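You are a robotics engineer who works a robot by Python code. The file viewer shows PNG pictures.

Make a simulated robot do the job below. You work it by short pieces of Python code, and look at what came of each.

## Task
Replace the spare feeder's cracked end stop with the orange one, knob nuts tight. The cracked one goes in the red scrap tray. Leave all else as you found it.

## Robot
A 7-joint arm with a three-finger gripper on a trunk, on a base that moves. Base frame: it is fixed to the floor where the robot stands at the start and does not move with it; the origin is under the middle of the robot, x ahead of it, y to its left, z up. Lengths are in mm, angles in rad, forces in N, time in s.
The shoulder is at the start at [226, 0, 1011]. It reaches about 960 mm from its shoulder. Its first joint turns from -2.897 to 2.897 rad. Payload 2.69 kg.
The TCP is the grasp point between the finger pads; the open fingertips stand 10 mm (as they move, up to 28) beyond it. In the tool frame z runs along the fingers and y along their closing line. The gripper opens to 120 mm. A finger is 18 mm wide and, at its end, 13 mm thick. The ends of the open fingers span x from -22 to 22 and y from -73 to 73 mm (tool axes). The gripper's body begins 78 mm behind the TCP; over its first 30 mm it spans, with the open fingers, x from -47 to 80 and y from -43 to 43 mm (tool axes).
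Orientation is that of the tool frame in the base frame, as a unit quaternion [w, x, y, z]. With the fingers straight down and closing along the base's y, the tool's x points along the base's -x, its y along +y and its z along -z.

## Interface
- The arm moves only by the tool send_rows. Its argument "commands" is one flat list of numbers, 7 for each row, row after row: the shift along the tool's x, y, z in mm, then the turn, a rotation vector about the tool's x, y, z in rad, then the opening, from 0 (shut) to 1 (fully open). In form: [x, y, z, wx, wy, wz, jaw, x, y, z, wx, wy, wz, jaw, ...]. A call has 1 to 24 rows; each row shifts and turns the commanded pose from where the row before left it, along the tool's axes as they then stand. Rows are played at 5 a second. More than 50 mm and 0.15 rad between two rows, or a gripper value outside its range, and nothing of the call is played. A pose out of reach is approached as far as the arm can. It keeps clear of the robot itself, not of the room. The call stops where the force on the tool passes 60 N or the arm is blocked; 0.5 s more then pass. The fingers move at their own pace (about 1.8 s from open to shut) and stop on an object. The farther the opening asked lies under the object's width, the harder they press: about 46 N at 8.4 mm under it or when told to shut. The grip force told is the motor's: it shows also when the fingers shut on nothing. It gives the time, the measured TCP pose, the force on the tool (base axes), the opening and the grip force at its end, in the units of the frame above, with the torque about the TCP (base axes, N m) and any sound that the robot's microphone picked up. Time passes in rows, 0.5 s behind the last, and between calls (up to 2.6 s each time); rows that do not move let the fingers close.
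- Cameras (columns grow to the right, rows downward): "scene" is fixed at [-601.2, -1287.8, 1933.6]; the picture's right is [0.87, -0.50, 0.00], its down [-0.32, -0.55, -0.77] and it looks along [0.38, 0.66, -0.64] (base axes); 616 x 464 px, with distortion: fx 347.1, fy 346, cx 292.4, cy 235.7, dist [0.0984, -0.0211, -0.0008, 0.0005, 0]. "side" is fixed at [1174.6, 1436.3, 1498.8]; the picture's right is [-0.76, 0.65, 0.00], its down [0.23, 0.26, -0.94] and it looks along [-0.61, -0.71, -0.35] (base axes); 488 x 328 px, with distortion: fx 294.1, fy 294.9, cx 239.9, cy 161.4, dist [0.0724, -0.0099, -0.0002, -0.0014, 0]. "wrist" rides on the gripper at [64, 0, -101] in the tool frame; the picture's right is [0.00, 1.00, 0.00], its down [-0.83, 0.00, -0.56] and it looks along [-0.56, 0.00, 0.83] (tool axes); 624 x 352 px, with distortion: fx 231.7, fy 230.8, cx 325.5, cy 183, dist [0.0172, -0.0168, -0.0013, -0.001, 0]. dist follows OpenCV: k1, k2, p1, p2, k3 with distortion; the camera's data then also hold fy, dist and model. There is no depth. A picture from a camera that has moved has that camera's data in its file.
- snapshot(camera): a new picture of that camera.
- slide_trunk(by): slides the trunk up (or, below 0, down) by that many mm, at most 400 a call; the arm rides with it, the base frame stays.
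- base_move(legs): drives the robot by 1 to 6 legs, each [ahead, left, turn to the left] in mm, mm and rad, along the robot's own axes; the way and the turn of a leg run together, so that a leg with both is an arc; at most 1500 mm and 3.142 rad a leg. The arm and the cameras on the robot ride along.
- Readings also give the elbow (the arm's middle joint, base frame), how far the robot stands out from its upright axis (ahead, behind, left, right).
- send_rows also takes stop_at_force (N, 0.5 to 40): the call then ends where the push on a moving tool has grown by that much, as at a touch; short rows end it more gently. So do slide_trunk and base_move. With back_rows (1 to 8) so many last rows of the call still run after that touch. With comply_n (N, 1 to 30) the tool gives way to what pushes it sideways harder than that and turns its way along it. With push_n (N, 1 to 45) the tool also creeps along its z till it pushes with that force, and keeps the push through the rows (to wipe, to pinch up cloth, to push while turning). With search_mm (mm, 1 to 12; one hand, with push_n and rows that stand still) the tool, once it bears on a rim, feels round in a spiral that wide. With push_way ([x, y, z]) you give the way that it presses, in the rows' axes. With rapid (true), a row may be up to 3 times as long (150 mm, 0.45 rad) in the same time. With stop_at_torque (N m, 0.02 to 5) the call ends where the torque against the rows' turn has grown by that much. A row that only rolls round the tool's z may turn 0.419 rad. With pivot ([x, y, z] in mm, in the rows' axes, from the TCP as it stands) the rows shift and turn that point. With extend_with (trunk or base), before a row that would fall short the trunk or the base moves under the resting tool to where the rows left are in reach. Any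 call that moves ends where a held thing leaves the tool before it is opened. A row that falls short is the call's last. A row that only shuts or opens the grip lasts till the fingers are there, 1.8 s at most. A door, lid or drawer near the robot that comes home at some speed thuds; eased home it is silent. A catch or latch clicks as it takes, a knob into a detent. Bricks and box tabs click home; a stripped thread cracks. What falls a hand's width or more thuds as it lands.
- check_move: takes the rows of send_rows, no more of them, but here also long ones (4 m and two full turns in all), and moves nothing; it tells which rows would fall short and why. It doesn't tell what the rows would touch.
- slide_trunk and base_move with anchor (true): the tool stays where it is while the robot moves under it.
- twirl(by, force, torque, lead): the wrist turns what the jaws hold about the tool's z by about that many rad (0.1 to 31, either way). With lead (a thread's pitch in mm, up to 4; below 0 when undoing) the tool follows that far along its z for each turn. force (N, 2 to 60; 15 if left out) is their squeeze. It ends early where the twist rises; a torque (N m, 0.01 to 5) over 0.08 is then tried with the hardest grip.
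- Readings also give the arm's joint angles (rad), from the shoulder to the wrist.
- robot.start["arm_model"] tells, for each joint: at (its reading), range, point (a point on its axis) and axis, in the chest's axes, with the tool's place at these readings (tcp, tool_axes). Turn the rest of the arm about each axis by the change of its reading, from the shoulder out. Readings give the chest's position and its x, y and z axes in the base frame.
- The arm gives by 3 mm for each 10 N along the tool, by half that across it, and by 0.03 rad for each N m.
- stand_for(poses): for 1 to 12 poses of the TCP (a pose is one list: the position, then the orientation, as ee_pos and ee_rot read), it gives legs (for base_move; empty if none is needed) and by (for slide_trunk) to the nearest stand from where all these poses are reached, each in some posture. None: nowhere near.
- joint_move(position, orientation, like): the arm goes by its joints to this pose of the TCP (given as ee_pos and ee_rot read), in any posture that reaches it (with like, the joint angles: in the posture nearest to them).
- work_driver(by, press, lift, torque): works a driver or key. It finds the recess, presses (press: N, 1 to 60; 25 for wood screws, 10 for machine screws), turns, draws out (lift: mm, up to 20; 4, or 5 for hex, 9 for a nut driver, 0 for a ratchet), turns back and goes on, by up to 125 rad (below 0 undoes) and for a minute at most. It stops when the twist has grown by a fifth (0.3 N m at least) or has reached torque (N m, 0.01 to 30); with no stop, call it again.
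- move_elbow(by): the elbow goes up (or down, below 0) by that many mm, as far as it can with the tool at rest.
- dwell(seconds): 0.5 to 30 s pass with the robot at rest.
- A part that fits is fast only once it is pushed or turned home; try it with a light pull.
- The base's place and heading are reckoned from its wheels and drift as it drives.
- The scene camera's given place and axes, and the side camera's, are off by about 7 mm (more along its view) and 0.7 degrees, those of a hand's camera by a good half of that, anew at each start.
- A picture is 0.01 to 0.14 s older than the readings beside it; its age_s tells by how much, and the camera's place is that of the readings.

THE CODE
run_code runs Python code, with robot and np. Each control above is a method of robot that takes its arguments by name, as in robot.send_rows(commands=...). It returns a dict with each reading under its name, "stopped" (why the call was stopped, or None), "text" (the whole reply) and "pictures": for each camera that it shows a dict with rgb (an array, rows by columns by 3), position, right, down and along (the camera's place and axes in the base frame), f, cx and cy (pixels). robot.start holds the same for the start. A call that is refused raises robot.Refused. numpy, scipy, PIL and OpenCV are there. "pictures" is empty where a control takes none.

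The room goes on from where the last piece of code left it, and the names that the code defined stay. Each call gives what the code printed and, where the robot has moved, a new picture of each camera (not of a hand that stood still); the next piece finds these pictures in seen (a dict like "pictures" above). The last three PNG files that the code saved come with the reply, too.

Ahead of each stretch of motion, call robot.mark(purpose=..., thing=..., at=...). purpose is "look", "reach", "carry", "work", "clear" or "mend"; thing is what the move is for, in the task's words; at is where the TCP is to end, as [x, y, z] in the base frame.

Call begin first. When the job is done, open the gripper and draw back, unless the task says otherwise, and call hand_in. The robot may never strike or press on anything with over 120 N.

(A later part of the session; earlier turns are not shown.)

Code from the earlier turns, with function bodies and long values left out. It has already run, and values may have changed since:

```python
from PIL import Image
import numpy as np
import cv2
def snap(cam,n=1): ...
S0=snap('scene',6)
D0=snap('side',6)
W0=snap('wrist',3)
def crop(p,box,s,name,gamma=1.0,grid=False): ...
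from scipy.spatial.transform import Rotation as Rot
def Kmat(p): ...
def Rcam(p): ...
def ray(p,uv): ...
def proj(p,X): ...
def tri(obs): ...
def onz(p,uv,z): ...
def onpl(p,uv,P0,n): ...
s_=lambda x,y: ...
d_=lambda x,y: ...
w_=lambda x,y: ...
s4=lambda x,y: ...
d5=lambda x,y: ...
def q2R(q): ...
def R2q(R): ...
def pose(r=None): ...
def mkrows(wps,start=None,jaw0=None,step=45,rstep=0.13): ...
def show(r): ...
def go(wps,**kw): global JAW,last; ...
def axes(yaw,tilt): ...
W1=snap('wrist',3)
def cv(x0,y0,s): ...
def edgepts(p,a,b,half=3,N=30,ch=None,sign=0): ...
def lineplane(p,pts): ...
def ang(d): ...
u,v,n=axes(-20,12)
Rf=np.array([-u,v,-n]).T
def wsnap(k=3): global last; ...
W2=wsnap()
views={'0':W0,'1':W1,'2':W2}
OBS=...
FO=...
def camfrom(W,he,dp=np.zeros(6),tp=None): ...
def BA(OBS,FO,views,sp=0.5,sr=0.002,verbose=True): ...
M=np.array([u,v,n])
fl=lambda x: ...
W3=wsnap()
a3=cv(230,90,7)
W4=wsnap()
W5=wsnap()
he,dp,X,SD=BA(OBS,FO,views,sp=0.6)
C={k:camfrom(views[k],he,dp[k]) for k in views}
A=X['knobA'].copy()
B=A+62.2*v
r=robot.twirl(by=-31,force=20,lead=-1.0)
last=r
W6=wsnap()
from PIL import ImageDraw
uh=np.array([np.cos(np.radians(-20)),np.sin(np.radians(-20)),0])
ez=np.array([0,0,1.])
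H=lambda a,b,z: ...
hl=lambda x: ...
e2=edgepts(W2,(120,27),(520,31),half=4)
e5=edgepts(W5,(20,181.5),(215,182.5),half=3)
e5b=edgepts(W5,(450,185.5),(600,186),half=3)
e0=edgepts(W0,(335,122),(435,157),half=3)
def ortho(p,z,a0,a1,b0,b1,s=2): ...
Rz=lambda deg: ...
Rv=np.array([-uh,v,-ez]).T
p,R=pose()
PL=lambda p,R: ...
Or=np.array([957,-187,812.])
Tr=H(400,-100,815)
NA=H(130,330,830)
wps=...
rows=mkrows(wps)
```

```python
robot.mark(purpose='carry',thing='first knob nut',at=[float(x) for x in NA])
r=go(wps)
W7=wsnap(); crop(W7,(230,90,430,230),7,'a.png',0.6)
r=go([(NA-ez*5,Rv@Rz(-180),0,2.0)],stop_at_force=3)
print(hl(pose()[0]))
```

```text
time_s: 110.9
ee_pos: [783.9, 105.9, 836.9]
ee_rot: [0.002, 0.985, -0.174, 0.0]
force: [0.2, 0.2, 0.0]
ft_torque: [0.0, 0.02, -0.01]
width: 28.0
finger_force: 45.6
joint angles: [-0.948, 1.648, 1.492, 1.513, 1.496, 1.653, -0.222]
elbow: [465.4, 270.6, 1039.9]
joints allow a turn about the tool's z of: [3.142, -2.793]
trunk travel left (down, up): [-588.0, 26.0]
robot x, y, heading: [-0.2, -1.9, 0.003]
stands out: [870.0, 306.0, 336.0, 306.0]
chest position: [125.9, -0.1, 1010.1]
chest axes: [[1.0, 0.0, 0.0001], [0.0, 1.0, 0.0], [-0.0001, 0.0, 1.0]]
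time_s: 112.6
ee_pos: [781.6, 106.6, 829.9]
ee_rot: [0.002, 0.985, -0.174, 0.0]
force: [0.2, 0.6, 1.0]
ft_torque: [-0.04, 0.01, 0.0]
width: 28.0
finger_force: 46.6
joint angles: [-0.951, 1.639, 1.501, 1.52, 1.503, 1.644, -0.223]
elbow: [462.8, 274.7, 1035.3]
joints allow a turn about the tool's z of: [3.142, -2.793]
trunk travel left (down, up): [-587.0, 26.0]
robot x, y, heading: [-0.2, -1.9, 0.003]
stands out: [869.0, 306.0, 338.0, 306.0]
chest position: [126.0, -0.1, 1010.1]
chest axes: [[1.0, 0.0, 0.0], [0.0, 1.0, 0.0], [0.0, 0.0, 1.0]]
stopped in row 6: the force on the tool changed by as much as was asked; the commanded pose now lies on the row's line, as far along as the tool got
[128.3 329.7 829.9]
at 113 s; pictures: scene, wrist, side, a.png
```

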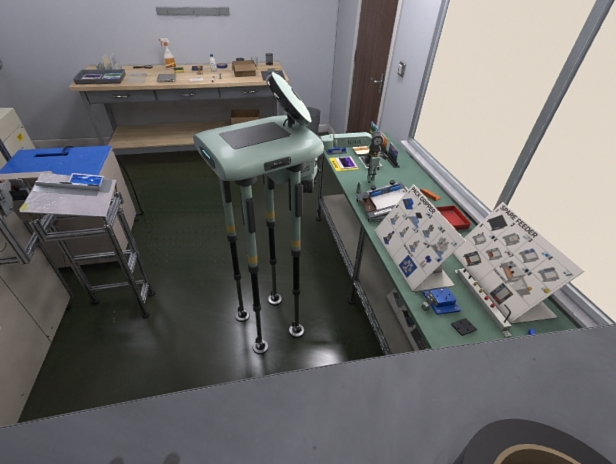

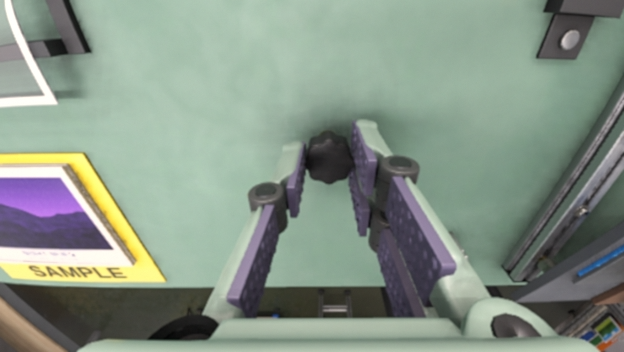

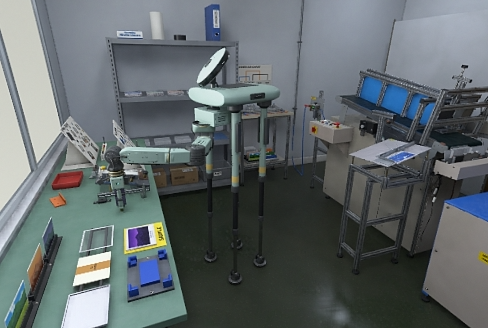

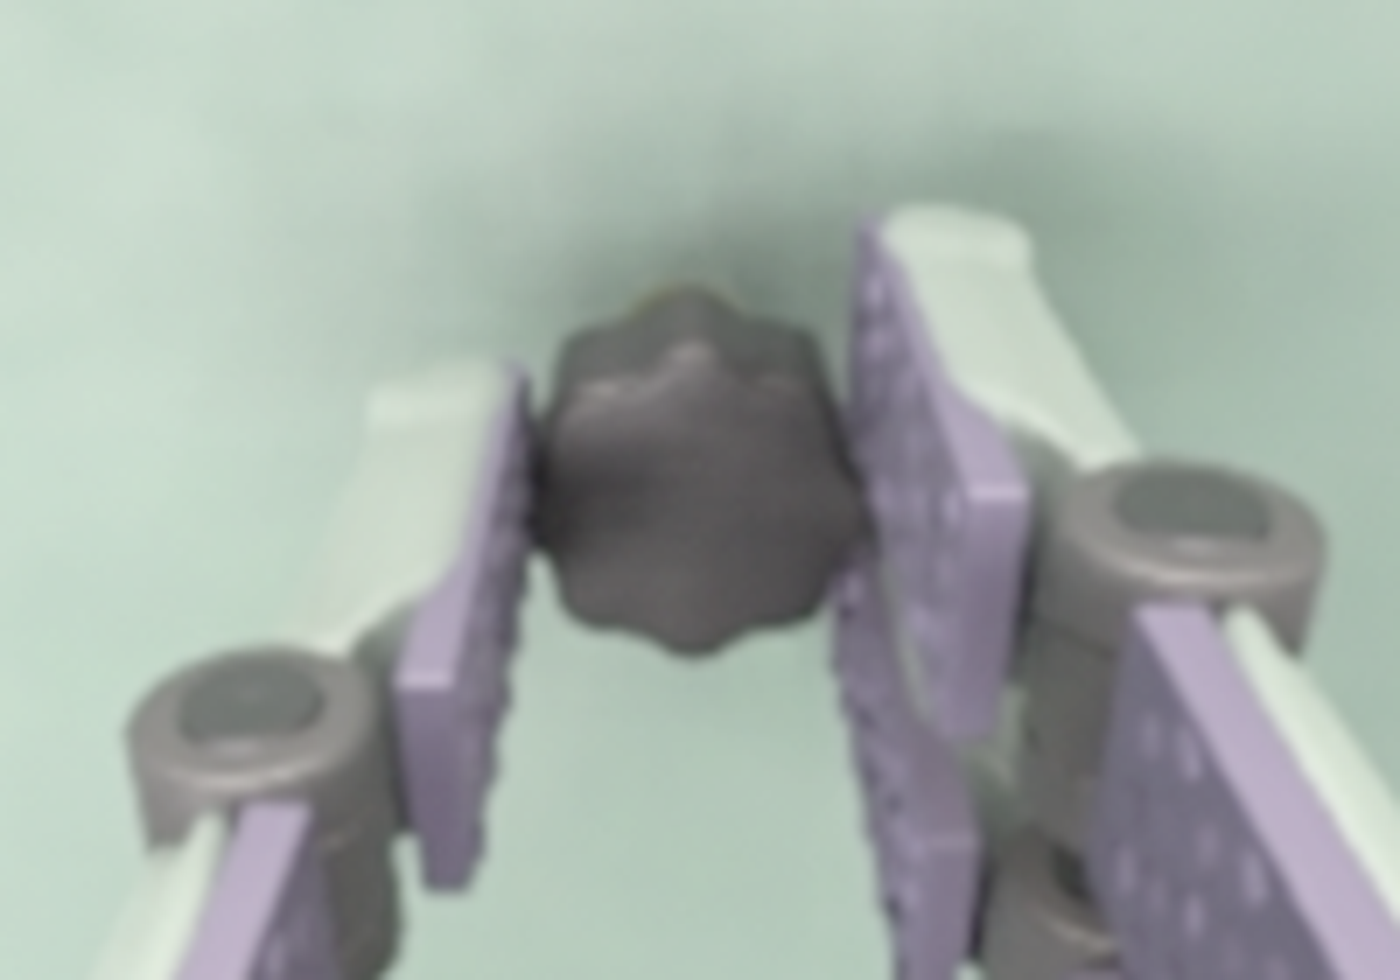

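```python
W8=wsnap()
allW=[W0,W1,W2,W3,W4,W5,W6,W7,W8]
T=np.array([W['tp'][1].T@(W['position']-W['tp'][0]) for W in allW]); print(T.round(1),T.mean(0),T.std(0))
RR=Rot.from_matrix([W['tp'][1].T@Rcam(W) for W in allW]); Rg=RR.mean().as_matrix(); tg=T.mean(0); print(np.degrees((RR*RR.mean().inv()).as_rotvec()).round(2))
def tpc(W):
    R=Rcam(W)@Rg.T; return W['position']-R@tg,R
for W in allW: W['tp0']=W['tp']; W['tp']=tpc(W)
he,dp,X,SD=BA(OBS,FO,views,sp=0.6)
he,dp,X,SD=BA(OBS,FO,views,sp=0.15,sr=0.0005)
for k in X: print(k,X[k].round(1),(M@(X[k]-X['knobA'])).round(1))
for k in '45':
    p,R=views[k]['tp']; print('knob in tool',R.T@(X['knobA']-p-dp[k][:3]))
print([ (M@(W['tp'][0]-X['knobA'])).round(1) for W in (W4,W5,W6)])
```

```text
[[  63.3   -1.6 -100.9]
 [  65.     0.4 -101.2]
 [  64.7    0.9 -101.5]
 [  64.4    0.2 -100.3]
 [  63.2    0.3 -100.1]
 [  64.     0.4  -99.3]
 [  64.4    0.6 -100.3]
 [  65.2   -0.2 -101.7]
 [  66.3   -2.5 -101.2]] [  64.50568791   -0.15817284 -100.71771841] [0.91831013 1.06690639 0.70375306]
[[ 0.12  0.16 -0.1 ]
 [-0.03  0.09 -0.03]
 [-0.04  0.1  -0.07]
 [ 0.04 -0.18 -0.01]
 [-0.09  0.    0.04]
 [-0.01 -0.01  0.06]
 [-0.09 -0.04  0.02]
 [ 0.06 -0.06  0.03]
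 [ 0.03 -0.07  0.06]]
cost 81.84274823706892 275 he [ 1.64 -1.74 -0.28] [-0.09 -0.38  0.05] sd [0.49 0.32 2.37] [0.09 0.18 0.12]
fg [ 8.45 13.    0.41] {'0': np.float64(8.0), '1': np.float64(18.0), '2': np.float64(25.9), '3': np.float64(26.5), '5': np.float64(26.9)}
0 [0.19 0.1  0.16] [-0.24 -0.19  0.01]
1 [-0.53 -0.17 -0.45] [ 0.07  0.05 -0.08]
2 [ 0.02 -0.32 -0.19] [ 0.16  0.01 -0.03]
3 [ 0.1  -0.07  0.38] [-0.06 -0.    0.05]
4 [-0.2   0.14 -0.51] [0.02 0.01 0.07]
5 [0.33 0.32 0.69] [-0.    0.02 -0.04]
cost 106.75819727599935 275 he [ 2.66 -1.91 -0.41] [-0.07 -0.58 -0.03] sd [0.42 0.23 2.19] [0.06 0.14 0.1 ]
fg [ 8.54 13.13  0.73] {'0': np.float64(8.5), '1': np.float64(18.6), '2': np.float64(26.6), '3': np.float64(27.4), '5': np.float64(27.8)}
0 [0.06 0.1  0.13] [-0.03 -0.08 -0.01]
1 [-0.73 -0.07 -0.17] [ 0.01  0.03 -0.01]
2 [-0.05 -0.37 -0.09] [ 0.03  0.   -0.  ]
3 [ 0.2  -0.01  0.16] [-0.01 -0.    0.01]
4 [-0.05  0.04 -0.58] [0.   0.   0.01]
5 [0.08 0.11 0.28] [ 0.  0. -0.]
knobA [ 549.2 -159.4  859.2] [0. 0. 0.]
knobAfar [ 563.7 -164.7  862.9] [15.8 -0.   0.4]
knobAnear [ 534.4 -154.   857.1] [-15.9   0.    1.3]
knobB [ 569.6 -100.   860.7] [-0.9 62.8  1.8]
deck0 [ 511.7 -222.1  814.7] [-22.8 -71.8 -40.6]
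deck1 [590.1  -4.6 817.1] [-23.  159.5 -38.1]
stopb0 [ 529.6 -180.   822.4] [-18.8 -26.  -33.6]
stopb1 [569.9 -71.5 821.4] [-18.3  89.7 -34.8]
wall0 [ 567.1 -193.8  853. ] [ 26.6 -26.2 -12. ]
lab0 [ 544.6 -220.8  824.8] [  9.1 -59.2 -37.1]
lab1 [ 550.5 -204.8  824.7] [  9.2 -42.2 -37.2]
lab3 [ 635.3 -236.2  843.6] [101.5 -42.7 -37.5]
yellow [ 735.6 -281.6  878.8] [216.3 -51.  -25.9]
sk [766.1 -94.8 896.5] [185.5 135.   -1.3]
skn [653.  -59.8 878.3] [ 66.  129.1   5.5]
ew0 [ 755.7 -263.8  891.3] [231.4 -27.5 -16.4]
ew1 [ 795.2 -155.   890.7] [231.2  88.3 -17. ]
pin0 [ 746.6 -232.3  881.6] [210.4  -1.  -21.8]
pin1 [ 769.7 -174.9  880.9] [212.3  60.9 -22.9]
deckfar0 [ 746.9 -307.5  876. ] [234.8 -71.5 -32.7]
board [ 490.5 -286.9  785.5] [ -26.7 -139.9  -69.7]
wall1 [606.  -86.9 853.5] [ 26.8  87.6 -11.5]
guide [618.  -73.2 862. ] [ 34.9 104.6  -4.5]
knob in tool [-0.18283592  0.22395611 19.01497867]
knob in tool [ 2.11022427 -0.12637585 20.14201517]
[array([-0. , -0.3, 19.6]), array([-2.2, -0.3, 19.9]), array([-2.4, -0.5, 28.1])]
at 113 s; pictures: none, as the robot has not moved
```

```python
he,dp,X,SD=BA(OBS,FO,views,sp=0.35,sr=0.001)
A=X['knobA'].copy(); B=A+62.4*v; print(A,(M@(X['knobB']-A)).round(1),[ (M@(W['tp'][0]-A)).round(1) for W in (W4,W5,W6)])
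def wsnap(k=3):
    global last,CUR
    ims=[]
    for i in range(k):
        r=robot.snapshot(camera='wrist'); p=r['pictures']['wrist']; ims.append(p['rgb'].astype(float))
    p=dict(p); p['rgb']=np.clip(np.mean(ims,0),0,255).astype(np.uint8)
    if 'ee_pos' in r: last=r
    p['tp0']=pose(); p['tp']=tpc(p); p['w']=last['width']; CUR=p['tp']; return p
PNA=W8['tp']; print(PNA[0])
p,R=PNA
GB=B+n*18.6
robot.mark(purpose='clear',thing='first knob nut',at=[float(x) for x in p+ez*40])
r=robot.send_rows(commands=[0,0,0,0,0,0,42/120]); JAW=42
robot.mark(purpose='reach',thing='second knob nut',at=[float(x) for x in GB+n*28])
r=go([(p+ez*35,R,42,20),(H(110,290,905),Rv@Rz(-165),42),(H(40,170,935),Rf@Rz(-120),42),(GB+n*48,Rf@Rz(-90),42),(GB+n*28,Rf@Rz(-90),42)],start=PNA)
W9=wsnap(); crop(W9,(230,60,430,230),7,'a.png',0.6)
D9=snap('side',3); crop(D9,(80,160,160,225),16,'b.png',0.7)
```

```text
cost 90.29137118701252 275 he [ 2.03 -1.84 -0.3 ] [-0.1  -0.48  0.01] sd [0.46 0.27 2.29] [0.07 0.16 0.11]
fg [ 8.48 13.05  0.51] {'0': np.float64(8.1), '1': np.float64(18.2), '2': np.float64(26.1), '3': np.float64(26.8), '5': np.float64(27.1)}
0 [0.15 0.23 0.26] [-0.1  -0.12 -0.01]
1 [-0.68 -0.18 -0.4 ] [ 0.03  0.04 -0.05]
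2 [-0.04 -0.39 -0.2 ] [ 0.1   0.   -0.02]
3 [ 0.13 -0.06  0.3 ] [-0.03 -0.    0.04]
4 [-0.14  0.08 -0.58] [0.   0.01 0.03]
5 [0.28 0.27 0.59] [ 0.01  0.01 -0.01]
[ 548.96282246 -159.3094992   859.89270782] [-0.7 62.6  1.5] [array([ 0.1, -0.3, 18.8]), array([-2.1, -0.3, 19.1]), array([-2.2, -0.6, 27.3])]
[783.99704508 108.30639087 830.41782252]
time_s: 117.2
ee_pos: [561.7, -102.2, 903.7]
ee_rot: [0.062, -0.571, 0.814, -0.085]
force: [0.3, -0.5, -0.5]
ft_torque: [-0.02, -0.03, -0.01]
width: 41.1
finger_force: 0.0
joint angles: [-0.937, 1.702, 1.206, 2.407, 1.408, 1.632, 0.417]
elbow: [460.8, 265.1, 1069.3]
joints allow a turn about the tool's z of: [2.618, -3.491]
trunk travel left (down, up): [-587.0, 26.0]
robot x, y, heading: [-0.2, -1.9, 0.003]
stands out: [600.0, 306.0, 334.0, 306.0]
chest position: [126.5, -0.9, 1011.7]
chest axes: [[1.0, 0.0, 0.0001], [0.0, 1.0, 0.0001], [-0.0001, -0.0001, 1.0]]
at 117 s; pictures: scene, wrist, side, a.png, b.png
```

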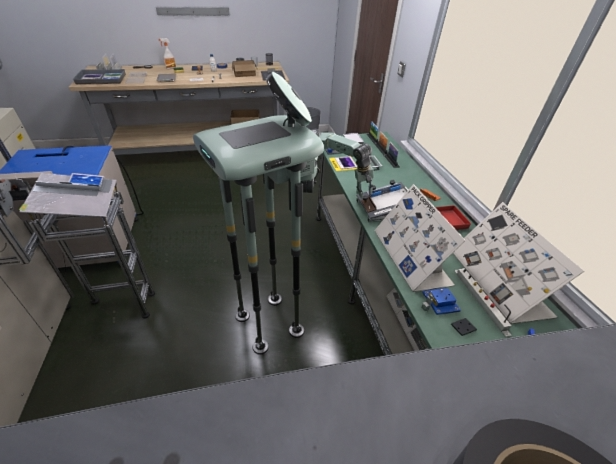

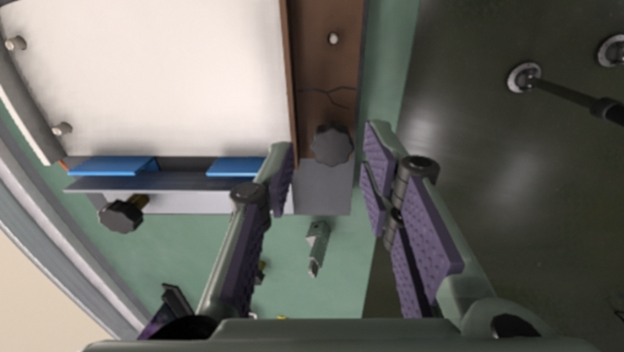

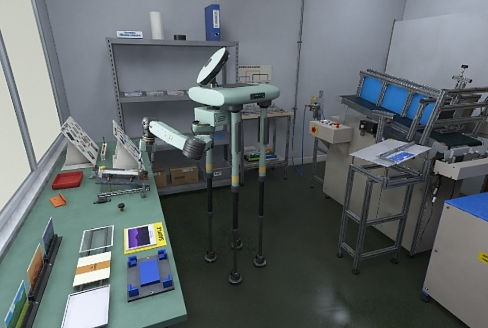

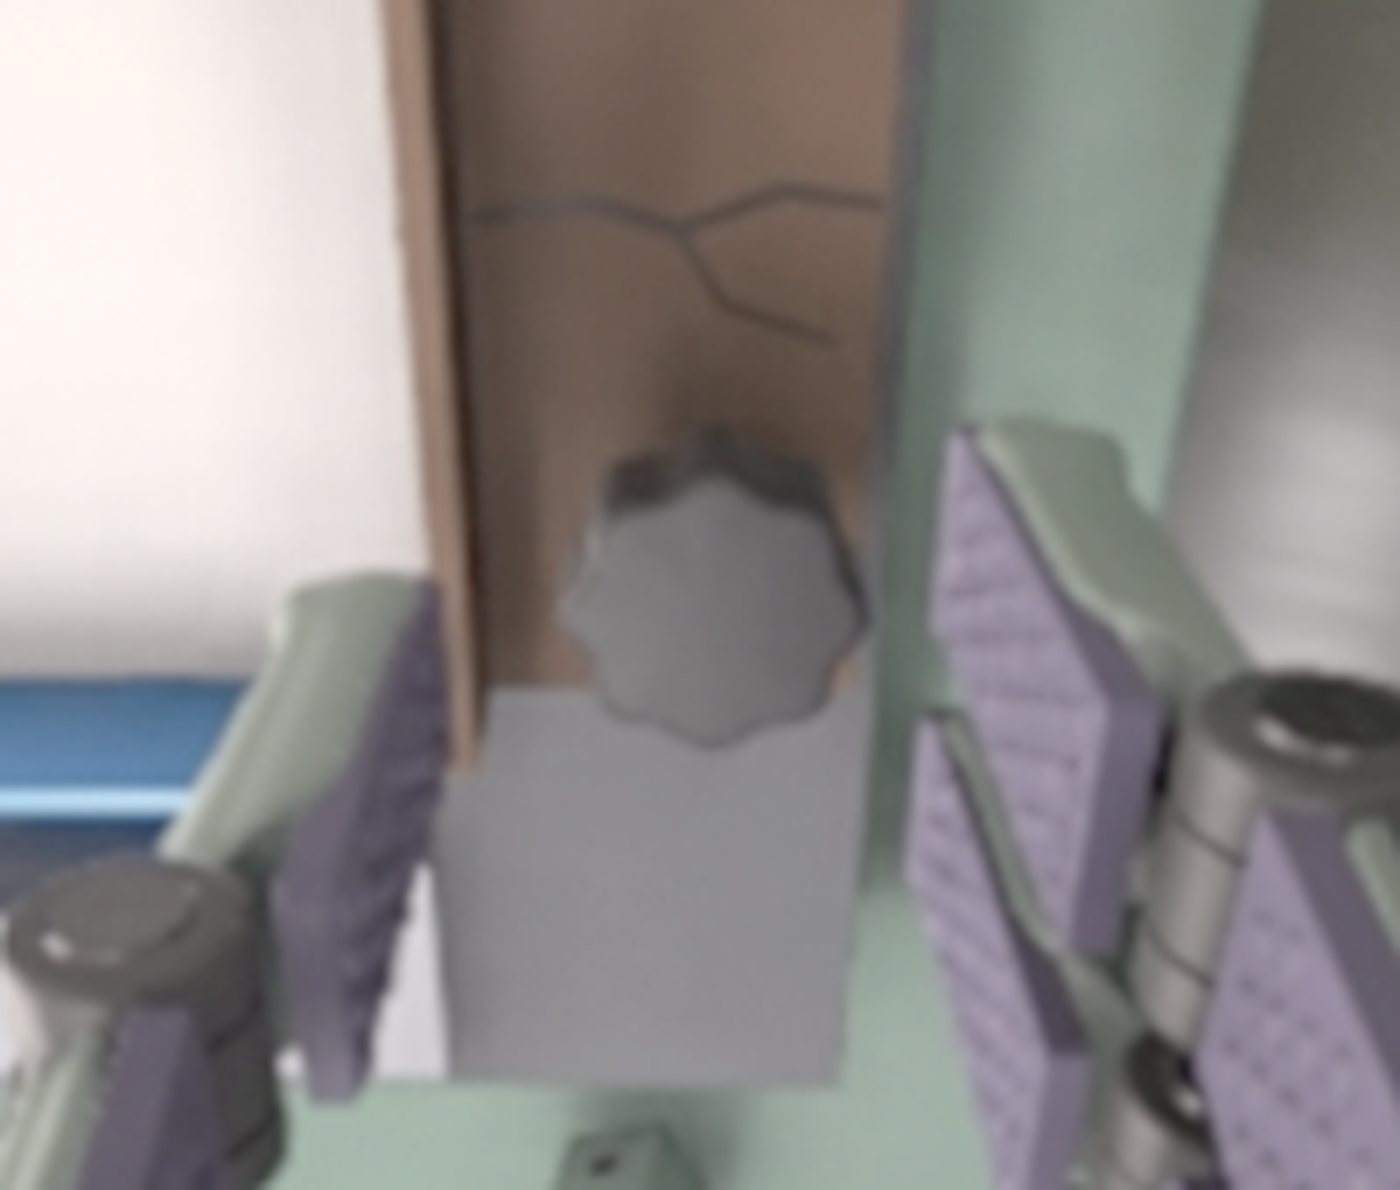

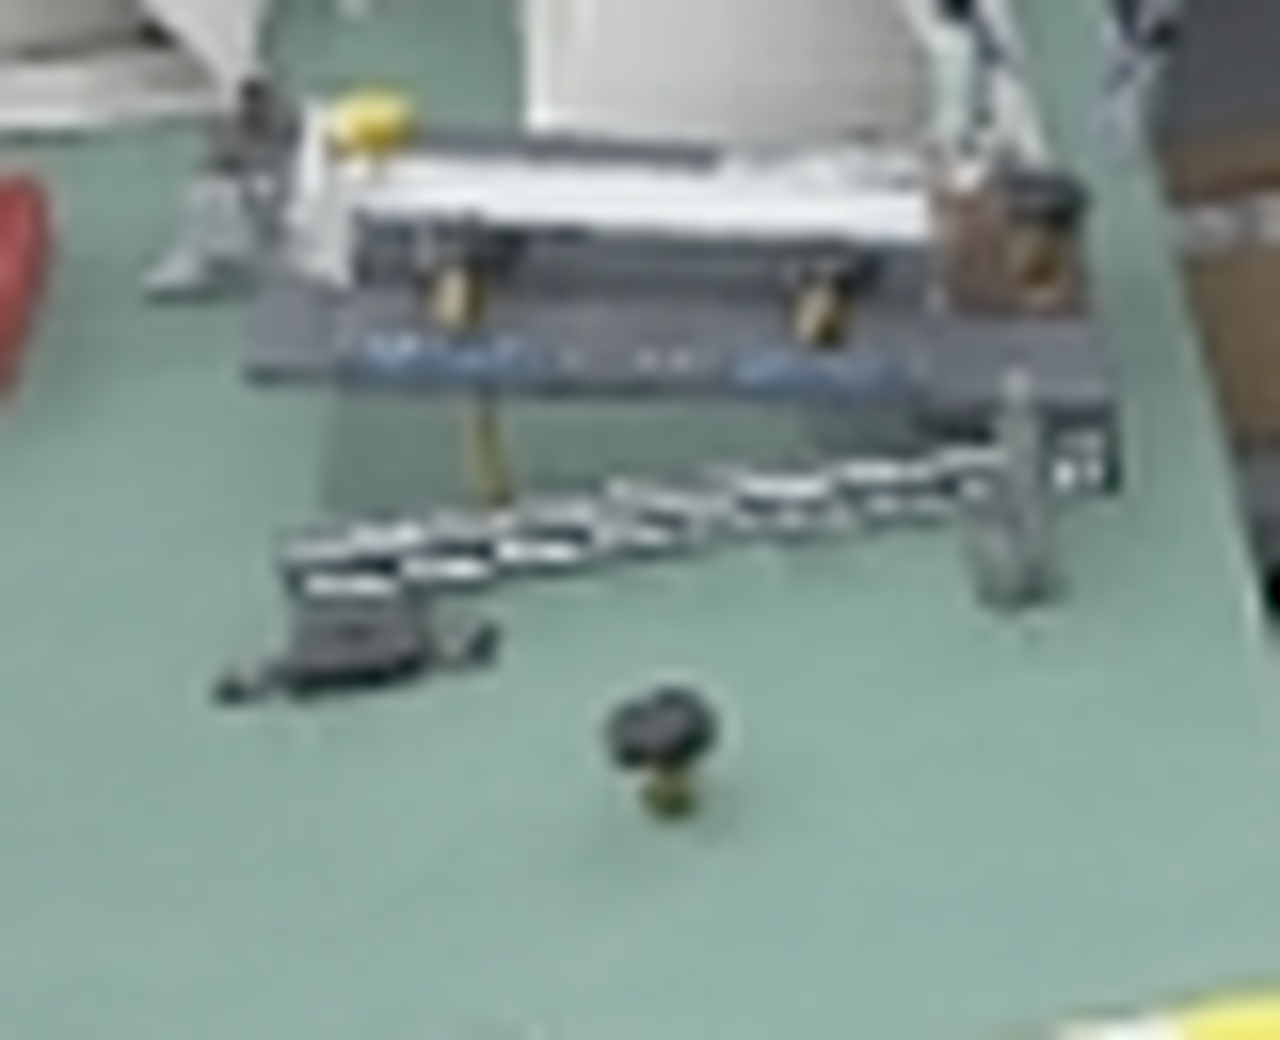

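```python
a9=cv(230,60,7)
p,R=W9['tp']; print(M@(p-A), M@(W9['tp0'][0]-A), np.degrees(Rot.from_matrix((Rf@Rz(-90)).T@R).as_rotvec()))
c9=camfrom(W9,he)
pts=[a9(715,470),a9(825,512),a9(868,620),a9(820,715),a9(714,750),a9(607,712),a9(560,610),a9(608,512)]
for dn in (0,1.5):
    Kb=np.array([onpl(c9,q,A+n*dn,n) for q in pts]); print(np.array([M@(x-A) for x in Kb]).round(1).tolist(), M@(Kb.mean(0)-A), R.T@(Kb.mean(0)-p))
print('deck1',M@(onpl(c9,a9(842,1085),A-38*n,n)-A),'wall1',M@(onpl(c9,a9(466,770),A-12*n,n)-A),'stop',M@(onpl(c9,a9(490,689),A-33.5*n,n)-A))
crop(W9,(300,10,380,70),16,'a.png',0.7)
```

```text
[ 1.18202282 57.83270585 43.74518473] [ 1.70976292 58.02174626 44.42255182] [ 0.10728204 -0.32834346 -0.10512556]
[[-1.1, 46.2, 0.0], [-11.5, 50.3, -0.0], [-16.3, 61.5, -0.0], [-12.2, 72.1, -0.0], [-1.5, 76.3, -0.0], [9.5, 71.8, -0.0], [13.8, 60.4, 0.0], [8.9, 50.3, -0.0]] [-1.31466812e+00  6.10986362e+01 -7.91291467e-14] [-3.01985291  2.57284664 43.7584495 ]
[[-1.1, 45.6, 1.5], [-11.4, 49.7, 1.5], [-16.1, 60.7, 1.5], [-12.1, 71.3, 1.5], [-1.4, 75.4, 1.5], [9.4, 71.0, 1.5], [13.7, 59.7, 1.5], [8.8, 49.7, 1.5]] [-1.27036536 60.37422495  1.5       ] [-2.3039666   2.52705277 42.25440689]
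deck1 [-22.92768312 157.24013705 -38.        ] wall1 [ 26.02113272  85.97983367 -12.        ] stop [ 25.38015999  87.22385792 -33.5       ]
at 117 s; pictures: a.png
```

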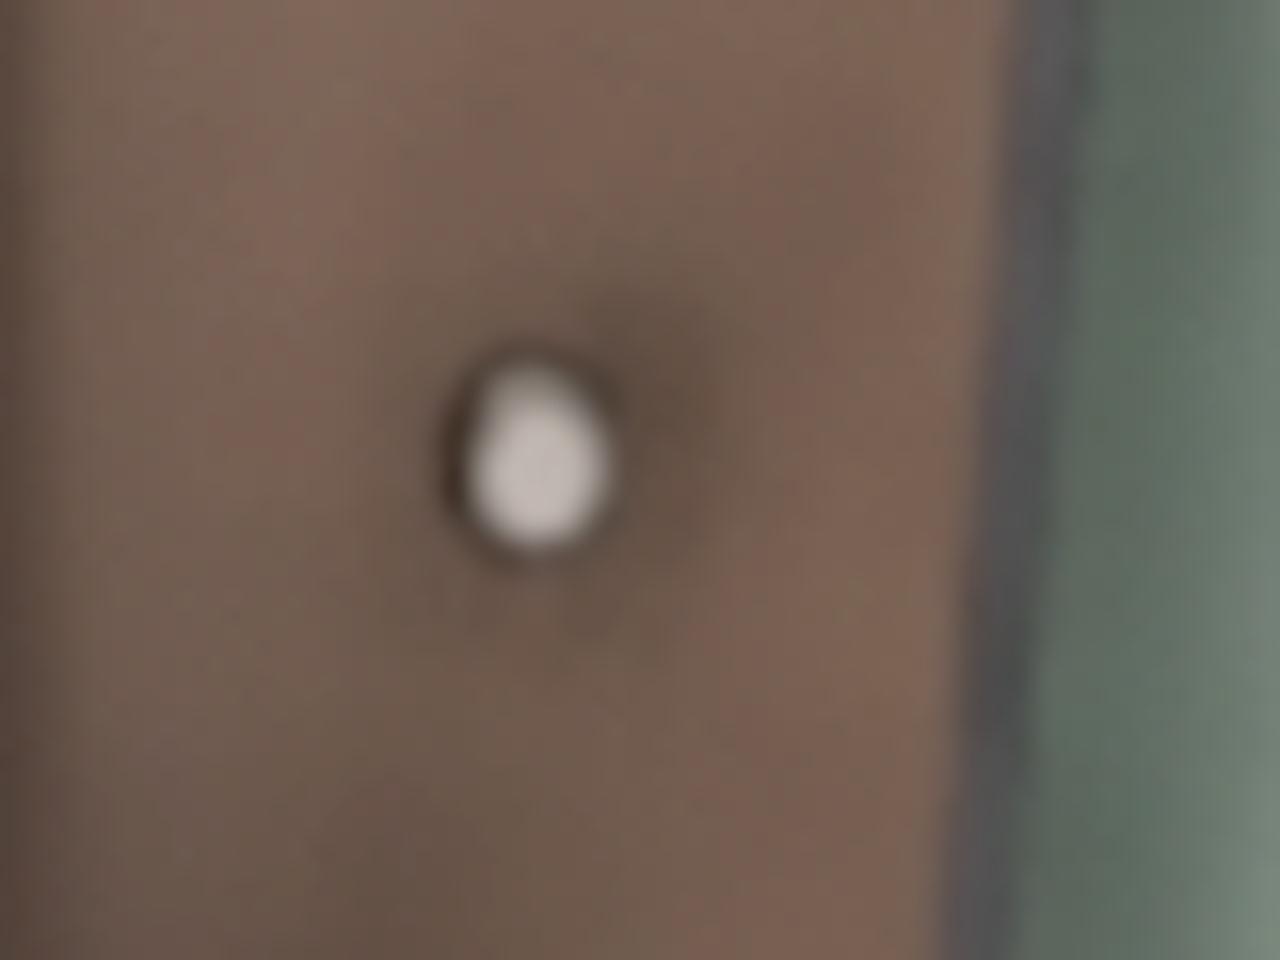

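```python
robot.mark(purpose='reach',thing='second knob nut',at=[float(x) for x in GB])
r=robot.send_rows(commands=[-3.2,2.55,10,0,0,0,41/120, 0,0,10,0,0,0,40/120, 0,0,5,0,0,0,39/120],stop_at_force=8); last=r; print(r['text'])
W10=wsnap(); crop(W10,(230,90,430,230),7,'a.png',0.6); print(M@(CUR[0]-A))
```

```text
time_s: 118.6
ee_pos: [564.8, -99.5, 879.0]
ee_rot: [0.061, -0.572, 0.814, -0.085]
force: [-1.0, 0.4, -0.6]
ft_torque: [0.02, 0.0, -0.02]
width: 39.6
finger_force: 0.1
joint angles: [-0.948, 1.672, 1.276, 2.423, 1.477, 1.604, 0.422]
elbow: [461.9, 270.1, 1056.9]
joints allow a turn about the tool's z of: [2.443, -3.491]
trunk travel left (down, up): [-587.0, 26.0]
robot x, y, heading: [-0.2, -1.9, 0.003]
stands out: [604.0, 306.0, 337.0, 306.0]
chest position: [126.6, -0.8, 1011.7]
chest axes: [[1.0, 0.0, 0.0], [0.0, 1.0, 0.0], [0.0, 0.0, 1.0]]
[-1.12003615 64.06381836 19.48983198]
at 119 s; pictures: scene, wrist, side, a.png
```

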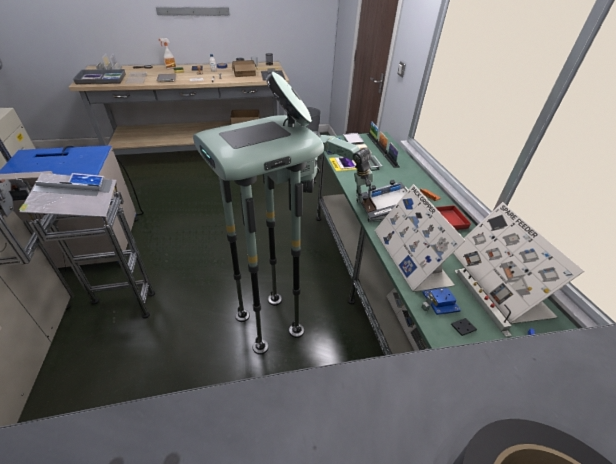

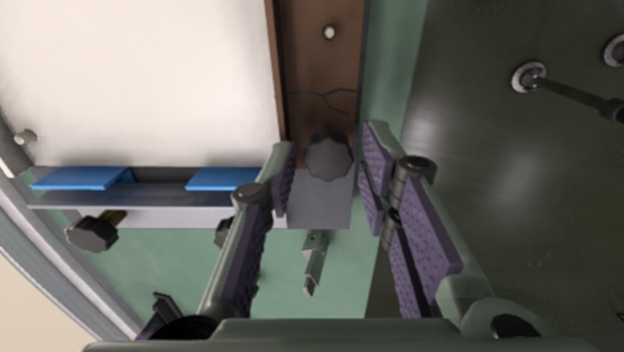

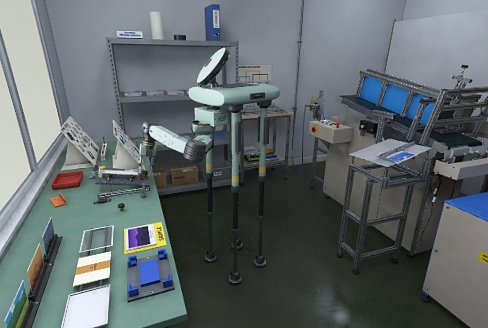

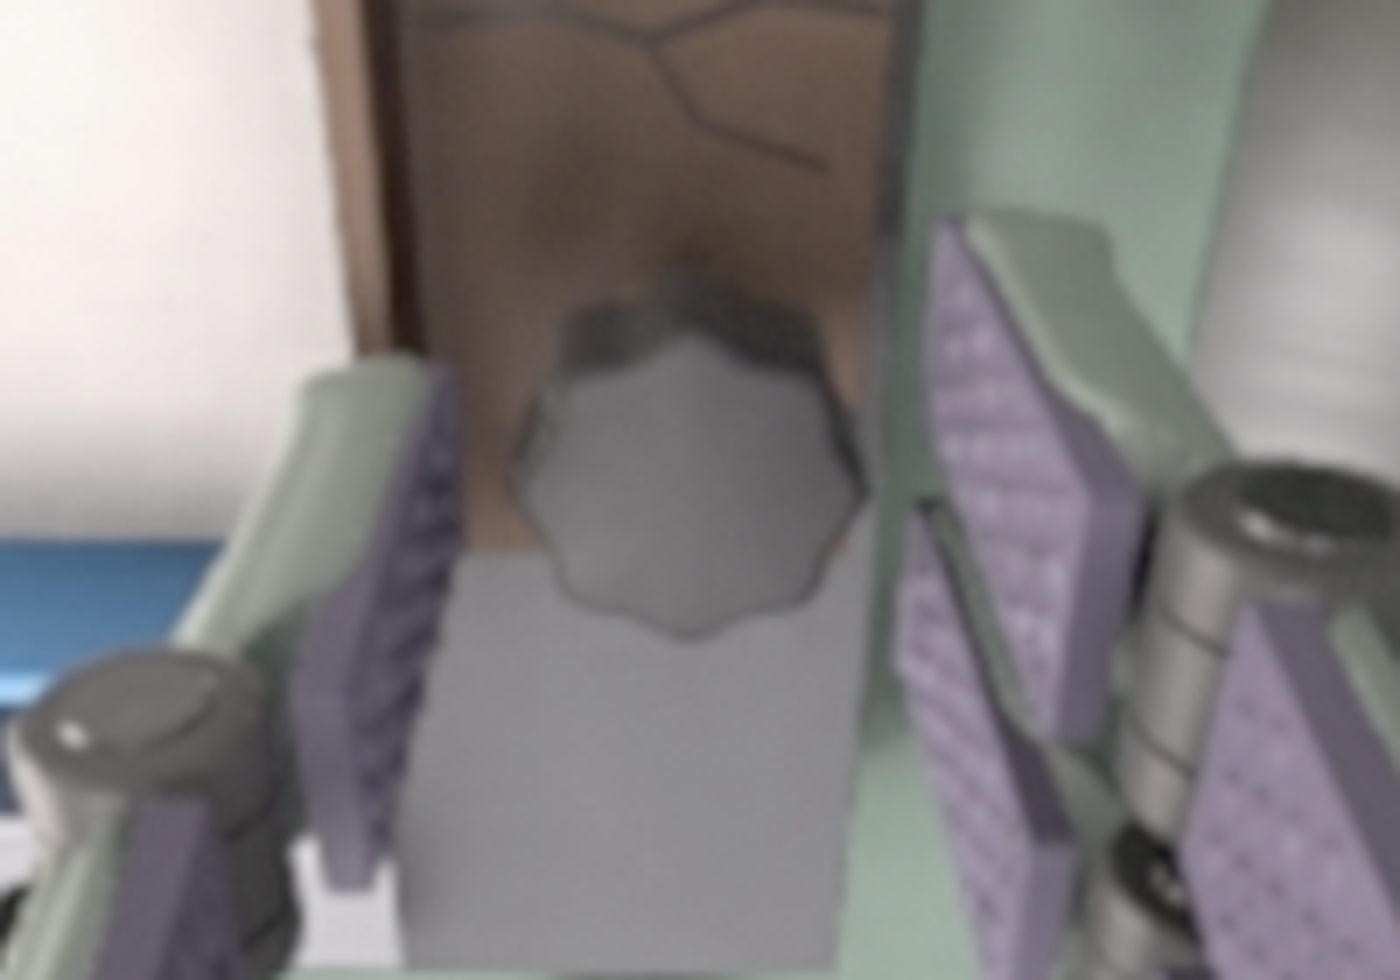

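```python
r=robot.send_rows(commands=[1.5,0,0.4,0,0,0,34/120, 0,0,0,0,0,0,24/120]); last=r; print(r['force'],r['width'])
W11=wsnap(); crop(W11,(230,90,430,230),7,'a.png',0.6); print(M@(CUR[0]-A))
robot.mark(purpose='work',thing='second knob nut',at=[float(x) for x in GB+n*8])
if np.linalg.norm(r['force'])<10 and 26<r['width']<31:
    r=robot.twirl(by=-31,force=22,torque=2.0,lead=-1.0); last=r; print(r['text'])
    W12=wsnap(); crop(W12,(230,90,430,230),7,'b.png',0.6); print(M@(CUR[0]-A), np.degrees(Rot.from_matrix(Rf.T@CUR[1]).as_rotvec()))
```

```text
[0.5, -1.2, -0.6] 27.9
[-1.79554371 61.55327153 19.22641725]
time_s: 190.6
ee_pos: [563.7, -99.3, 880.3]
ee_rot: [0.082, 0.811, 0.576, 0.058]
force: [-0.1, -0.1, -1.1]
mean force: [0.13, 0.0, -0.21]
ft_torque: [0.0, 0.03, 0.0]
width: 41.7
finger_force: 0.0
joint angles: [-1.054, 2.121, 1.405, 2.414, 1.258, 1.166, -2.627]
elbow: [405.8, 248.7, 1203.3]
trunk travel left (down, up): [-586.0, 27.0]
robot x, y, heading: [-0.2, -1.9, 0.003]
stands out: [608.0, 306.0, 321.0, 306.0]
chest position: [125.5, -1.6, 1009.4]
chest axes: [[1.0, 0.0, 0.0], [0.0, 1.0, 0.0], [0.0, 0.0, 1.0]]
fingers rolled: -18.85
strokes: 7
[-2.46722135 61.47404792 21.34439079] [ 0.33181124  0.52089946 89.25464045]
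at 191 s; pictures: scene, wrist, side, a.png, b.png
```

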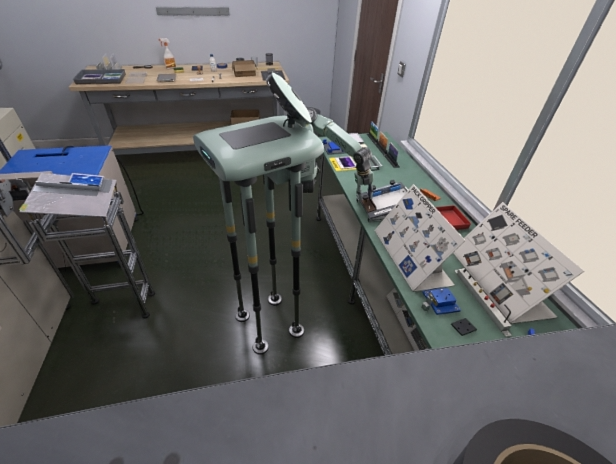

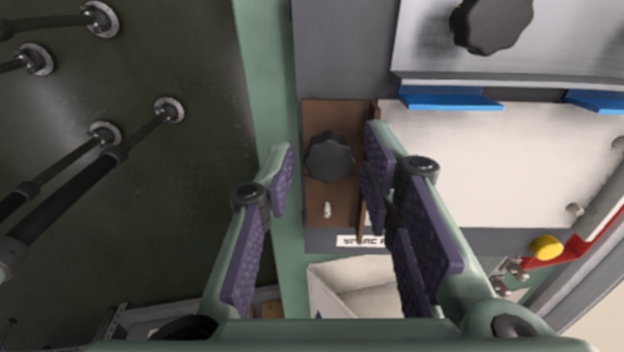

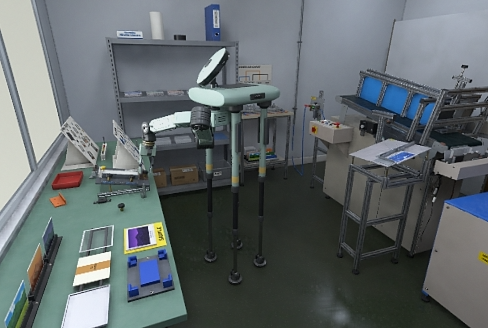

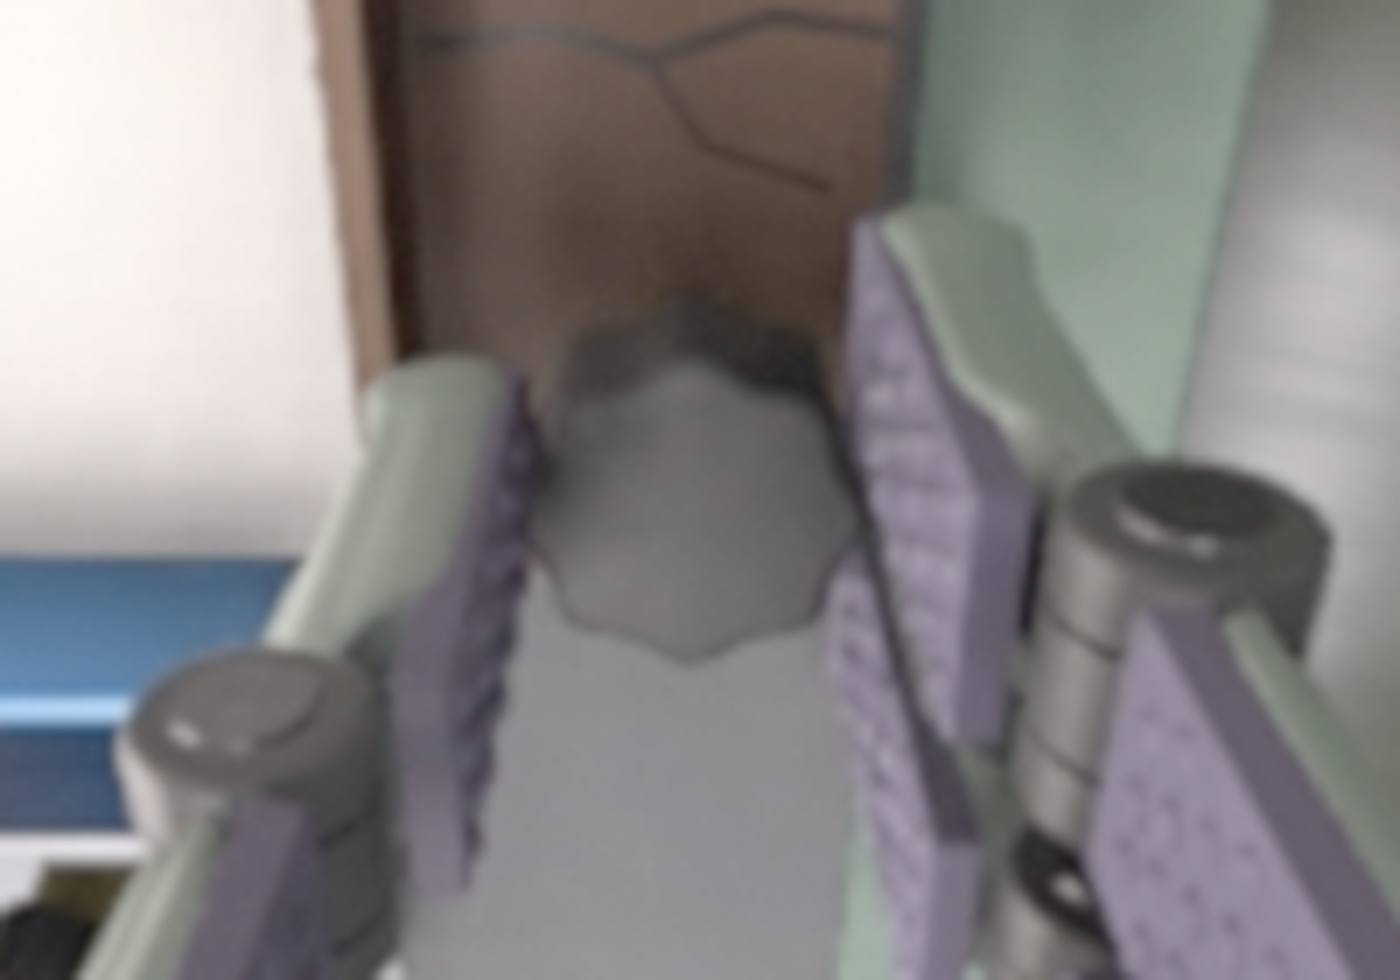

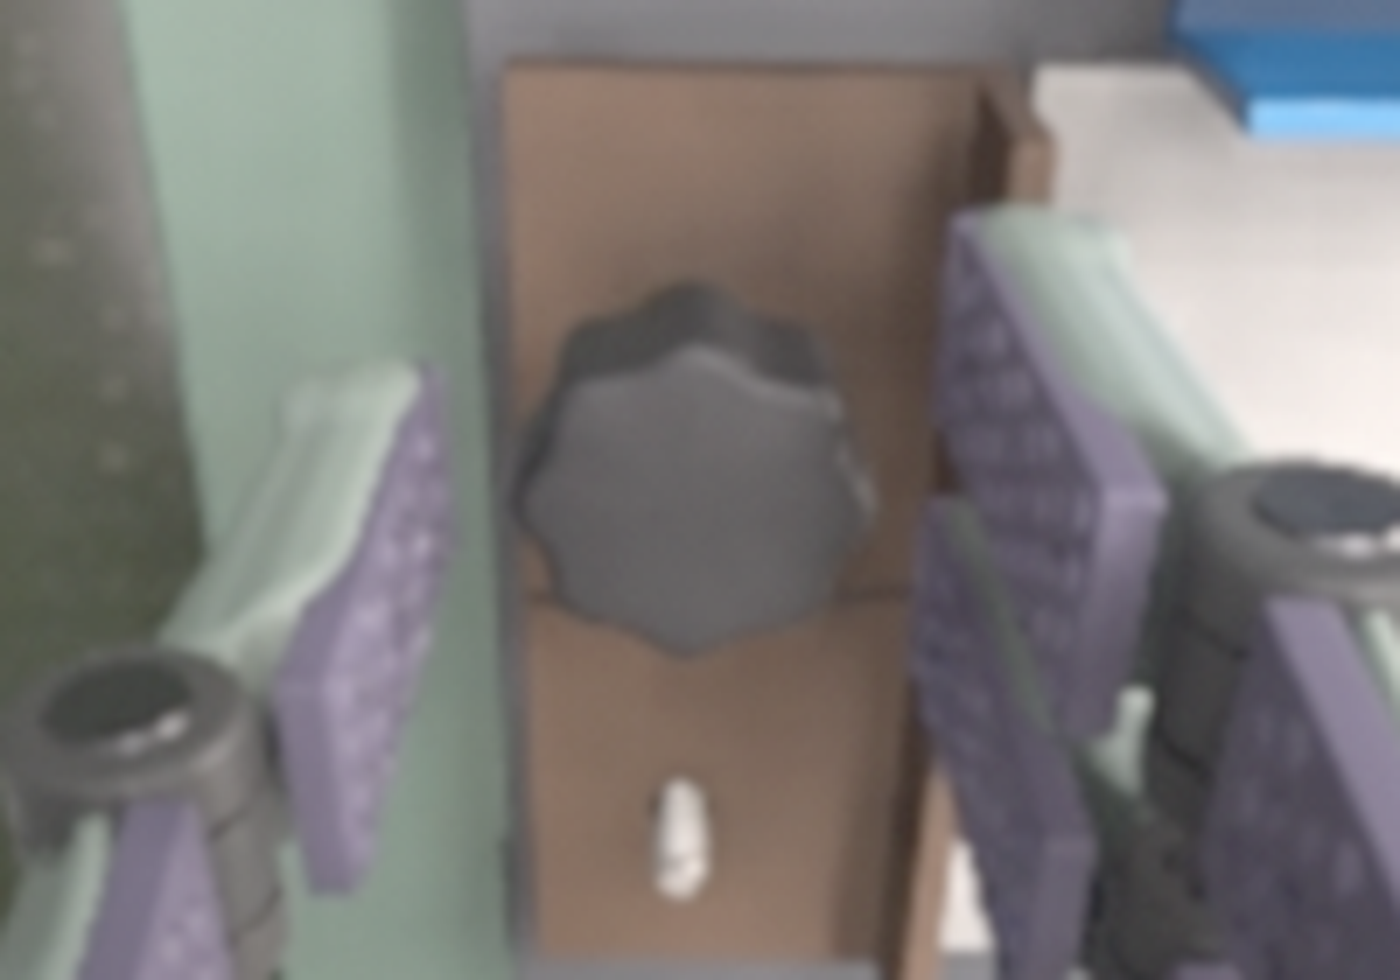

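```python
r=robot.twirl(by=-14,force=20,lead=-1.0); last=r; print(r['text'])
W13=wsnap(); crop(W13,(230,90,430,230),7,'a.png',0.6); print(M@(CUR[0]-A), np.degrees(Rot.from_matrix(Rf.T@CUR[1]).as_rotvec()))
c12=camfrom(W12,he); c10=camfrom(W10,he)
st=tri([(c12,a3(680,880)),(c9,cv(300,10,16)(540,475)),(c10,(329.3,31.5))]); print('stud tip',M@(st[0]-A),st[1])
crop(W12,(305,190,350,230),24,'b.png',0.8)
```

```text
time_s: 230.8
ee_pos: [563.7, -98.0, 886.9]
ee_rot: [0.089, 0.81, 0.576, 0.06]
force: [0.0, -0.1, -0.1]
ft_torque: [0.04, -0.04, 0.02]
width: 27.8
finger_force: 45.8
joint angles: [-0.997, 1.81, 1.29, 2.423, 1.396, 1.473, -2.704]
elbow: [440.5, 273.4, 1102.6]
trunk travel left (down, up): [-586.0, 27.0]
robot x, y, heading: [-0.2, -1.9, 0.003]
stands out: [600.0, 306.0, 337.0, 306.0]
chest position: [125.5, -1.6, 1009.7]
chest axes: [[1.0, 0.0, 0.0], [0.0, 1.0, 0.0], [0.0, 0.0, 1.0]]
fingers rolled: -9.442
strokes: 4
stopped: it has come off its thread and is still held
[-1.80768766 62.09416552 27.05589254] [-0.2061264 -0.4100927 89.2648685]
stud tip [ -1.69102407   0.08209926 -18.75087577] [ 1.3 -0.2 -0.1  2.1  0.9 -1.8]
at 231 s; pictures: scene, wrist, side, a.png, b.png
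```

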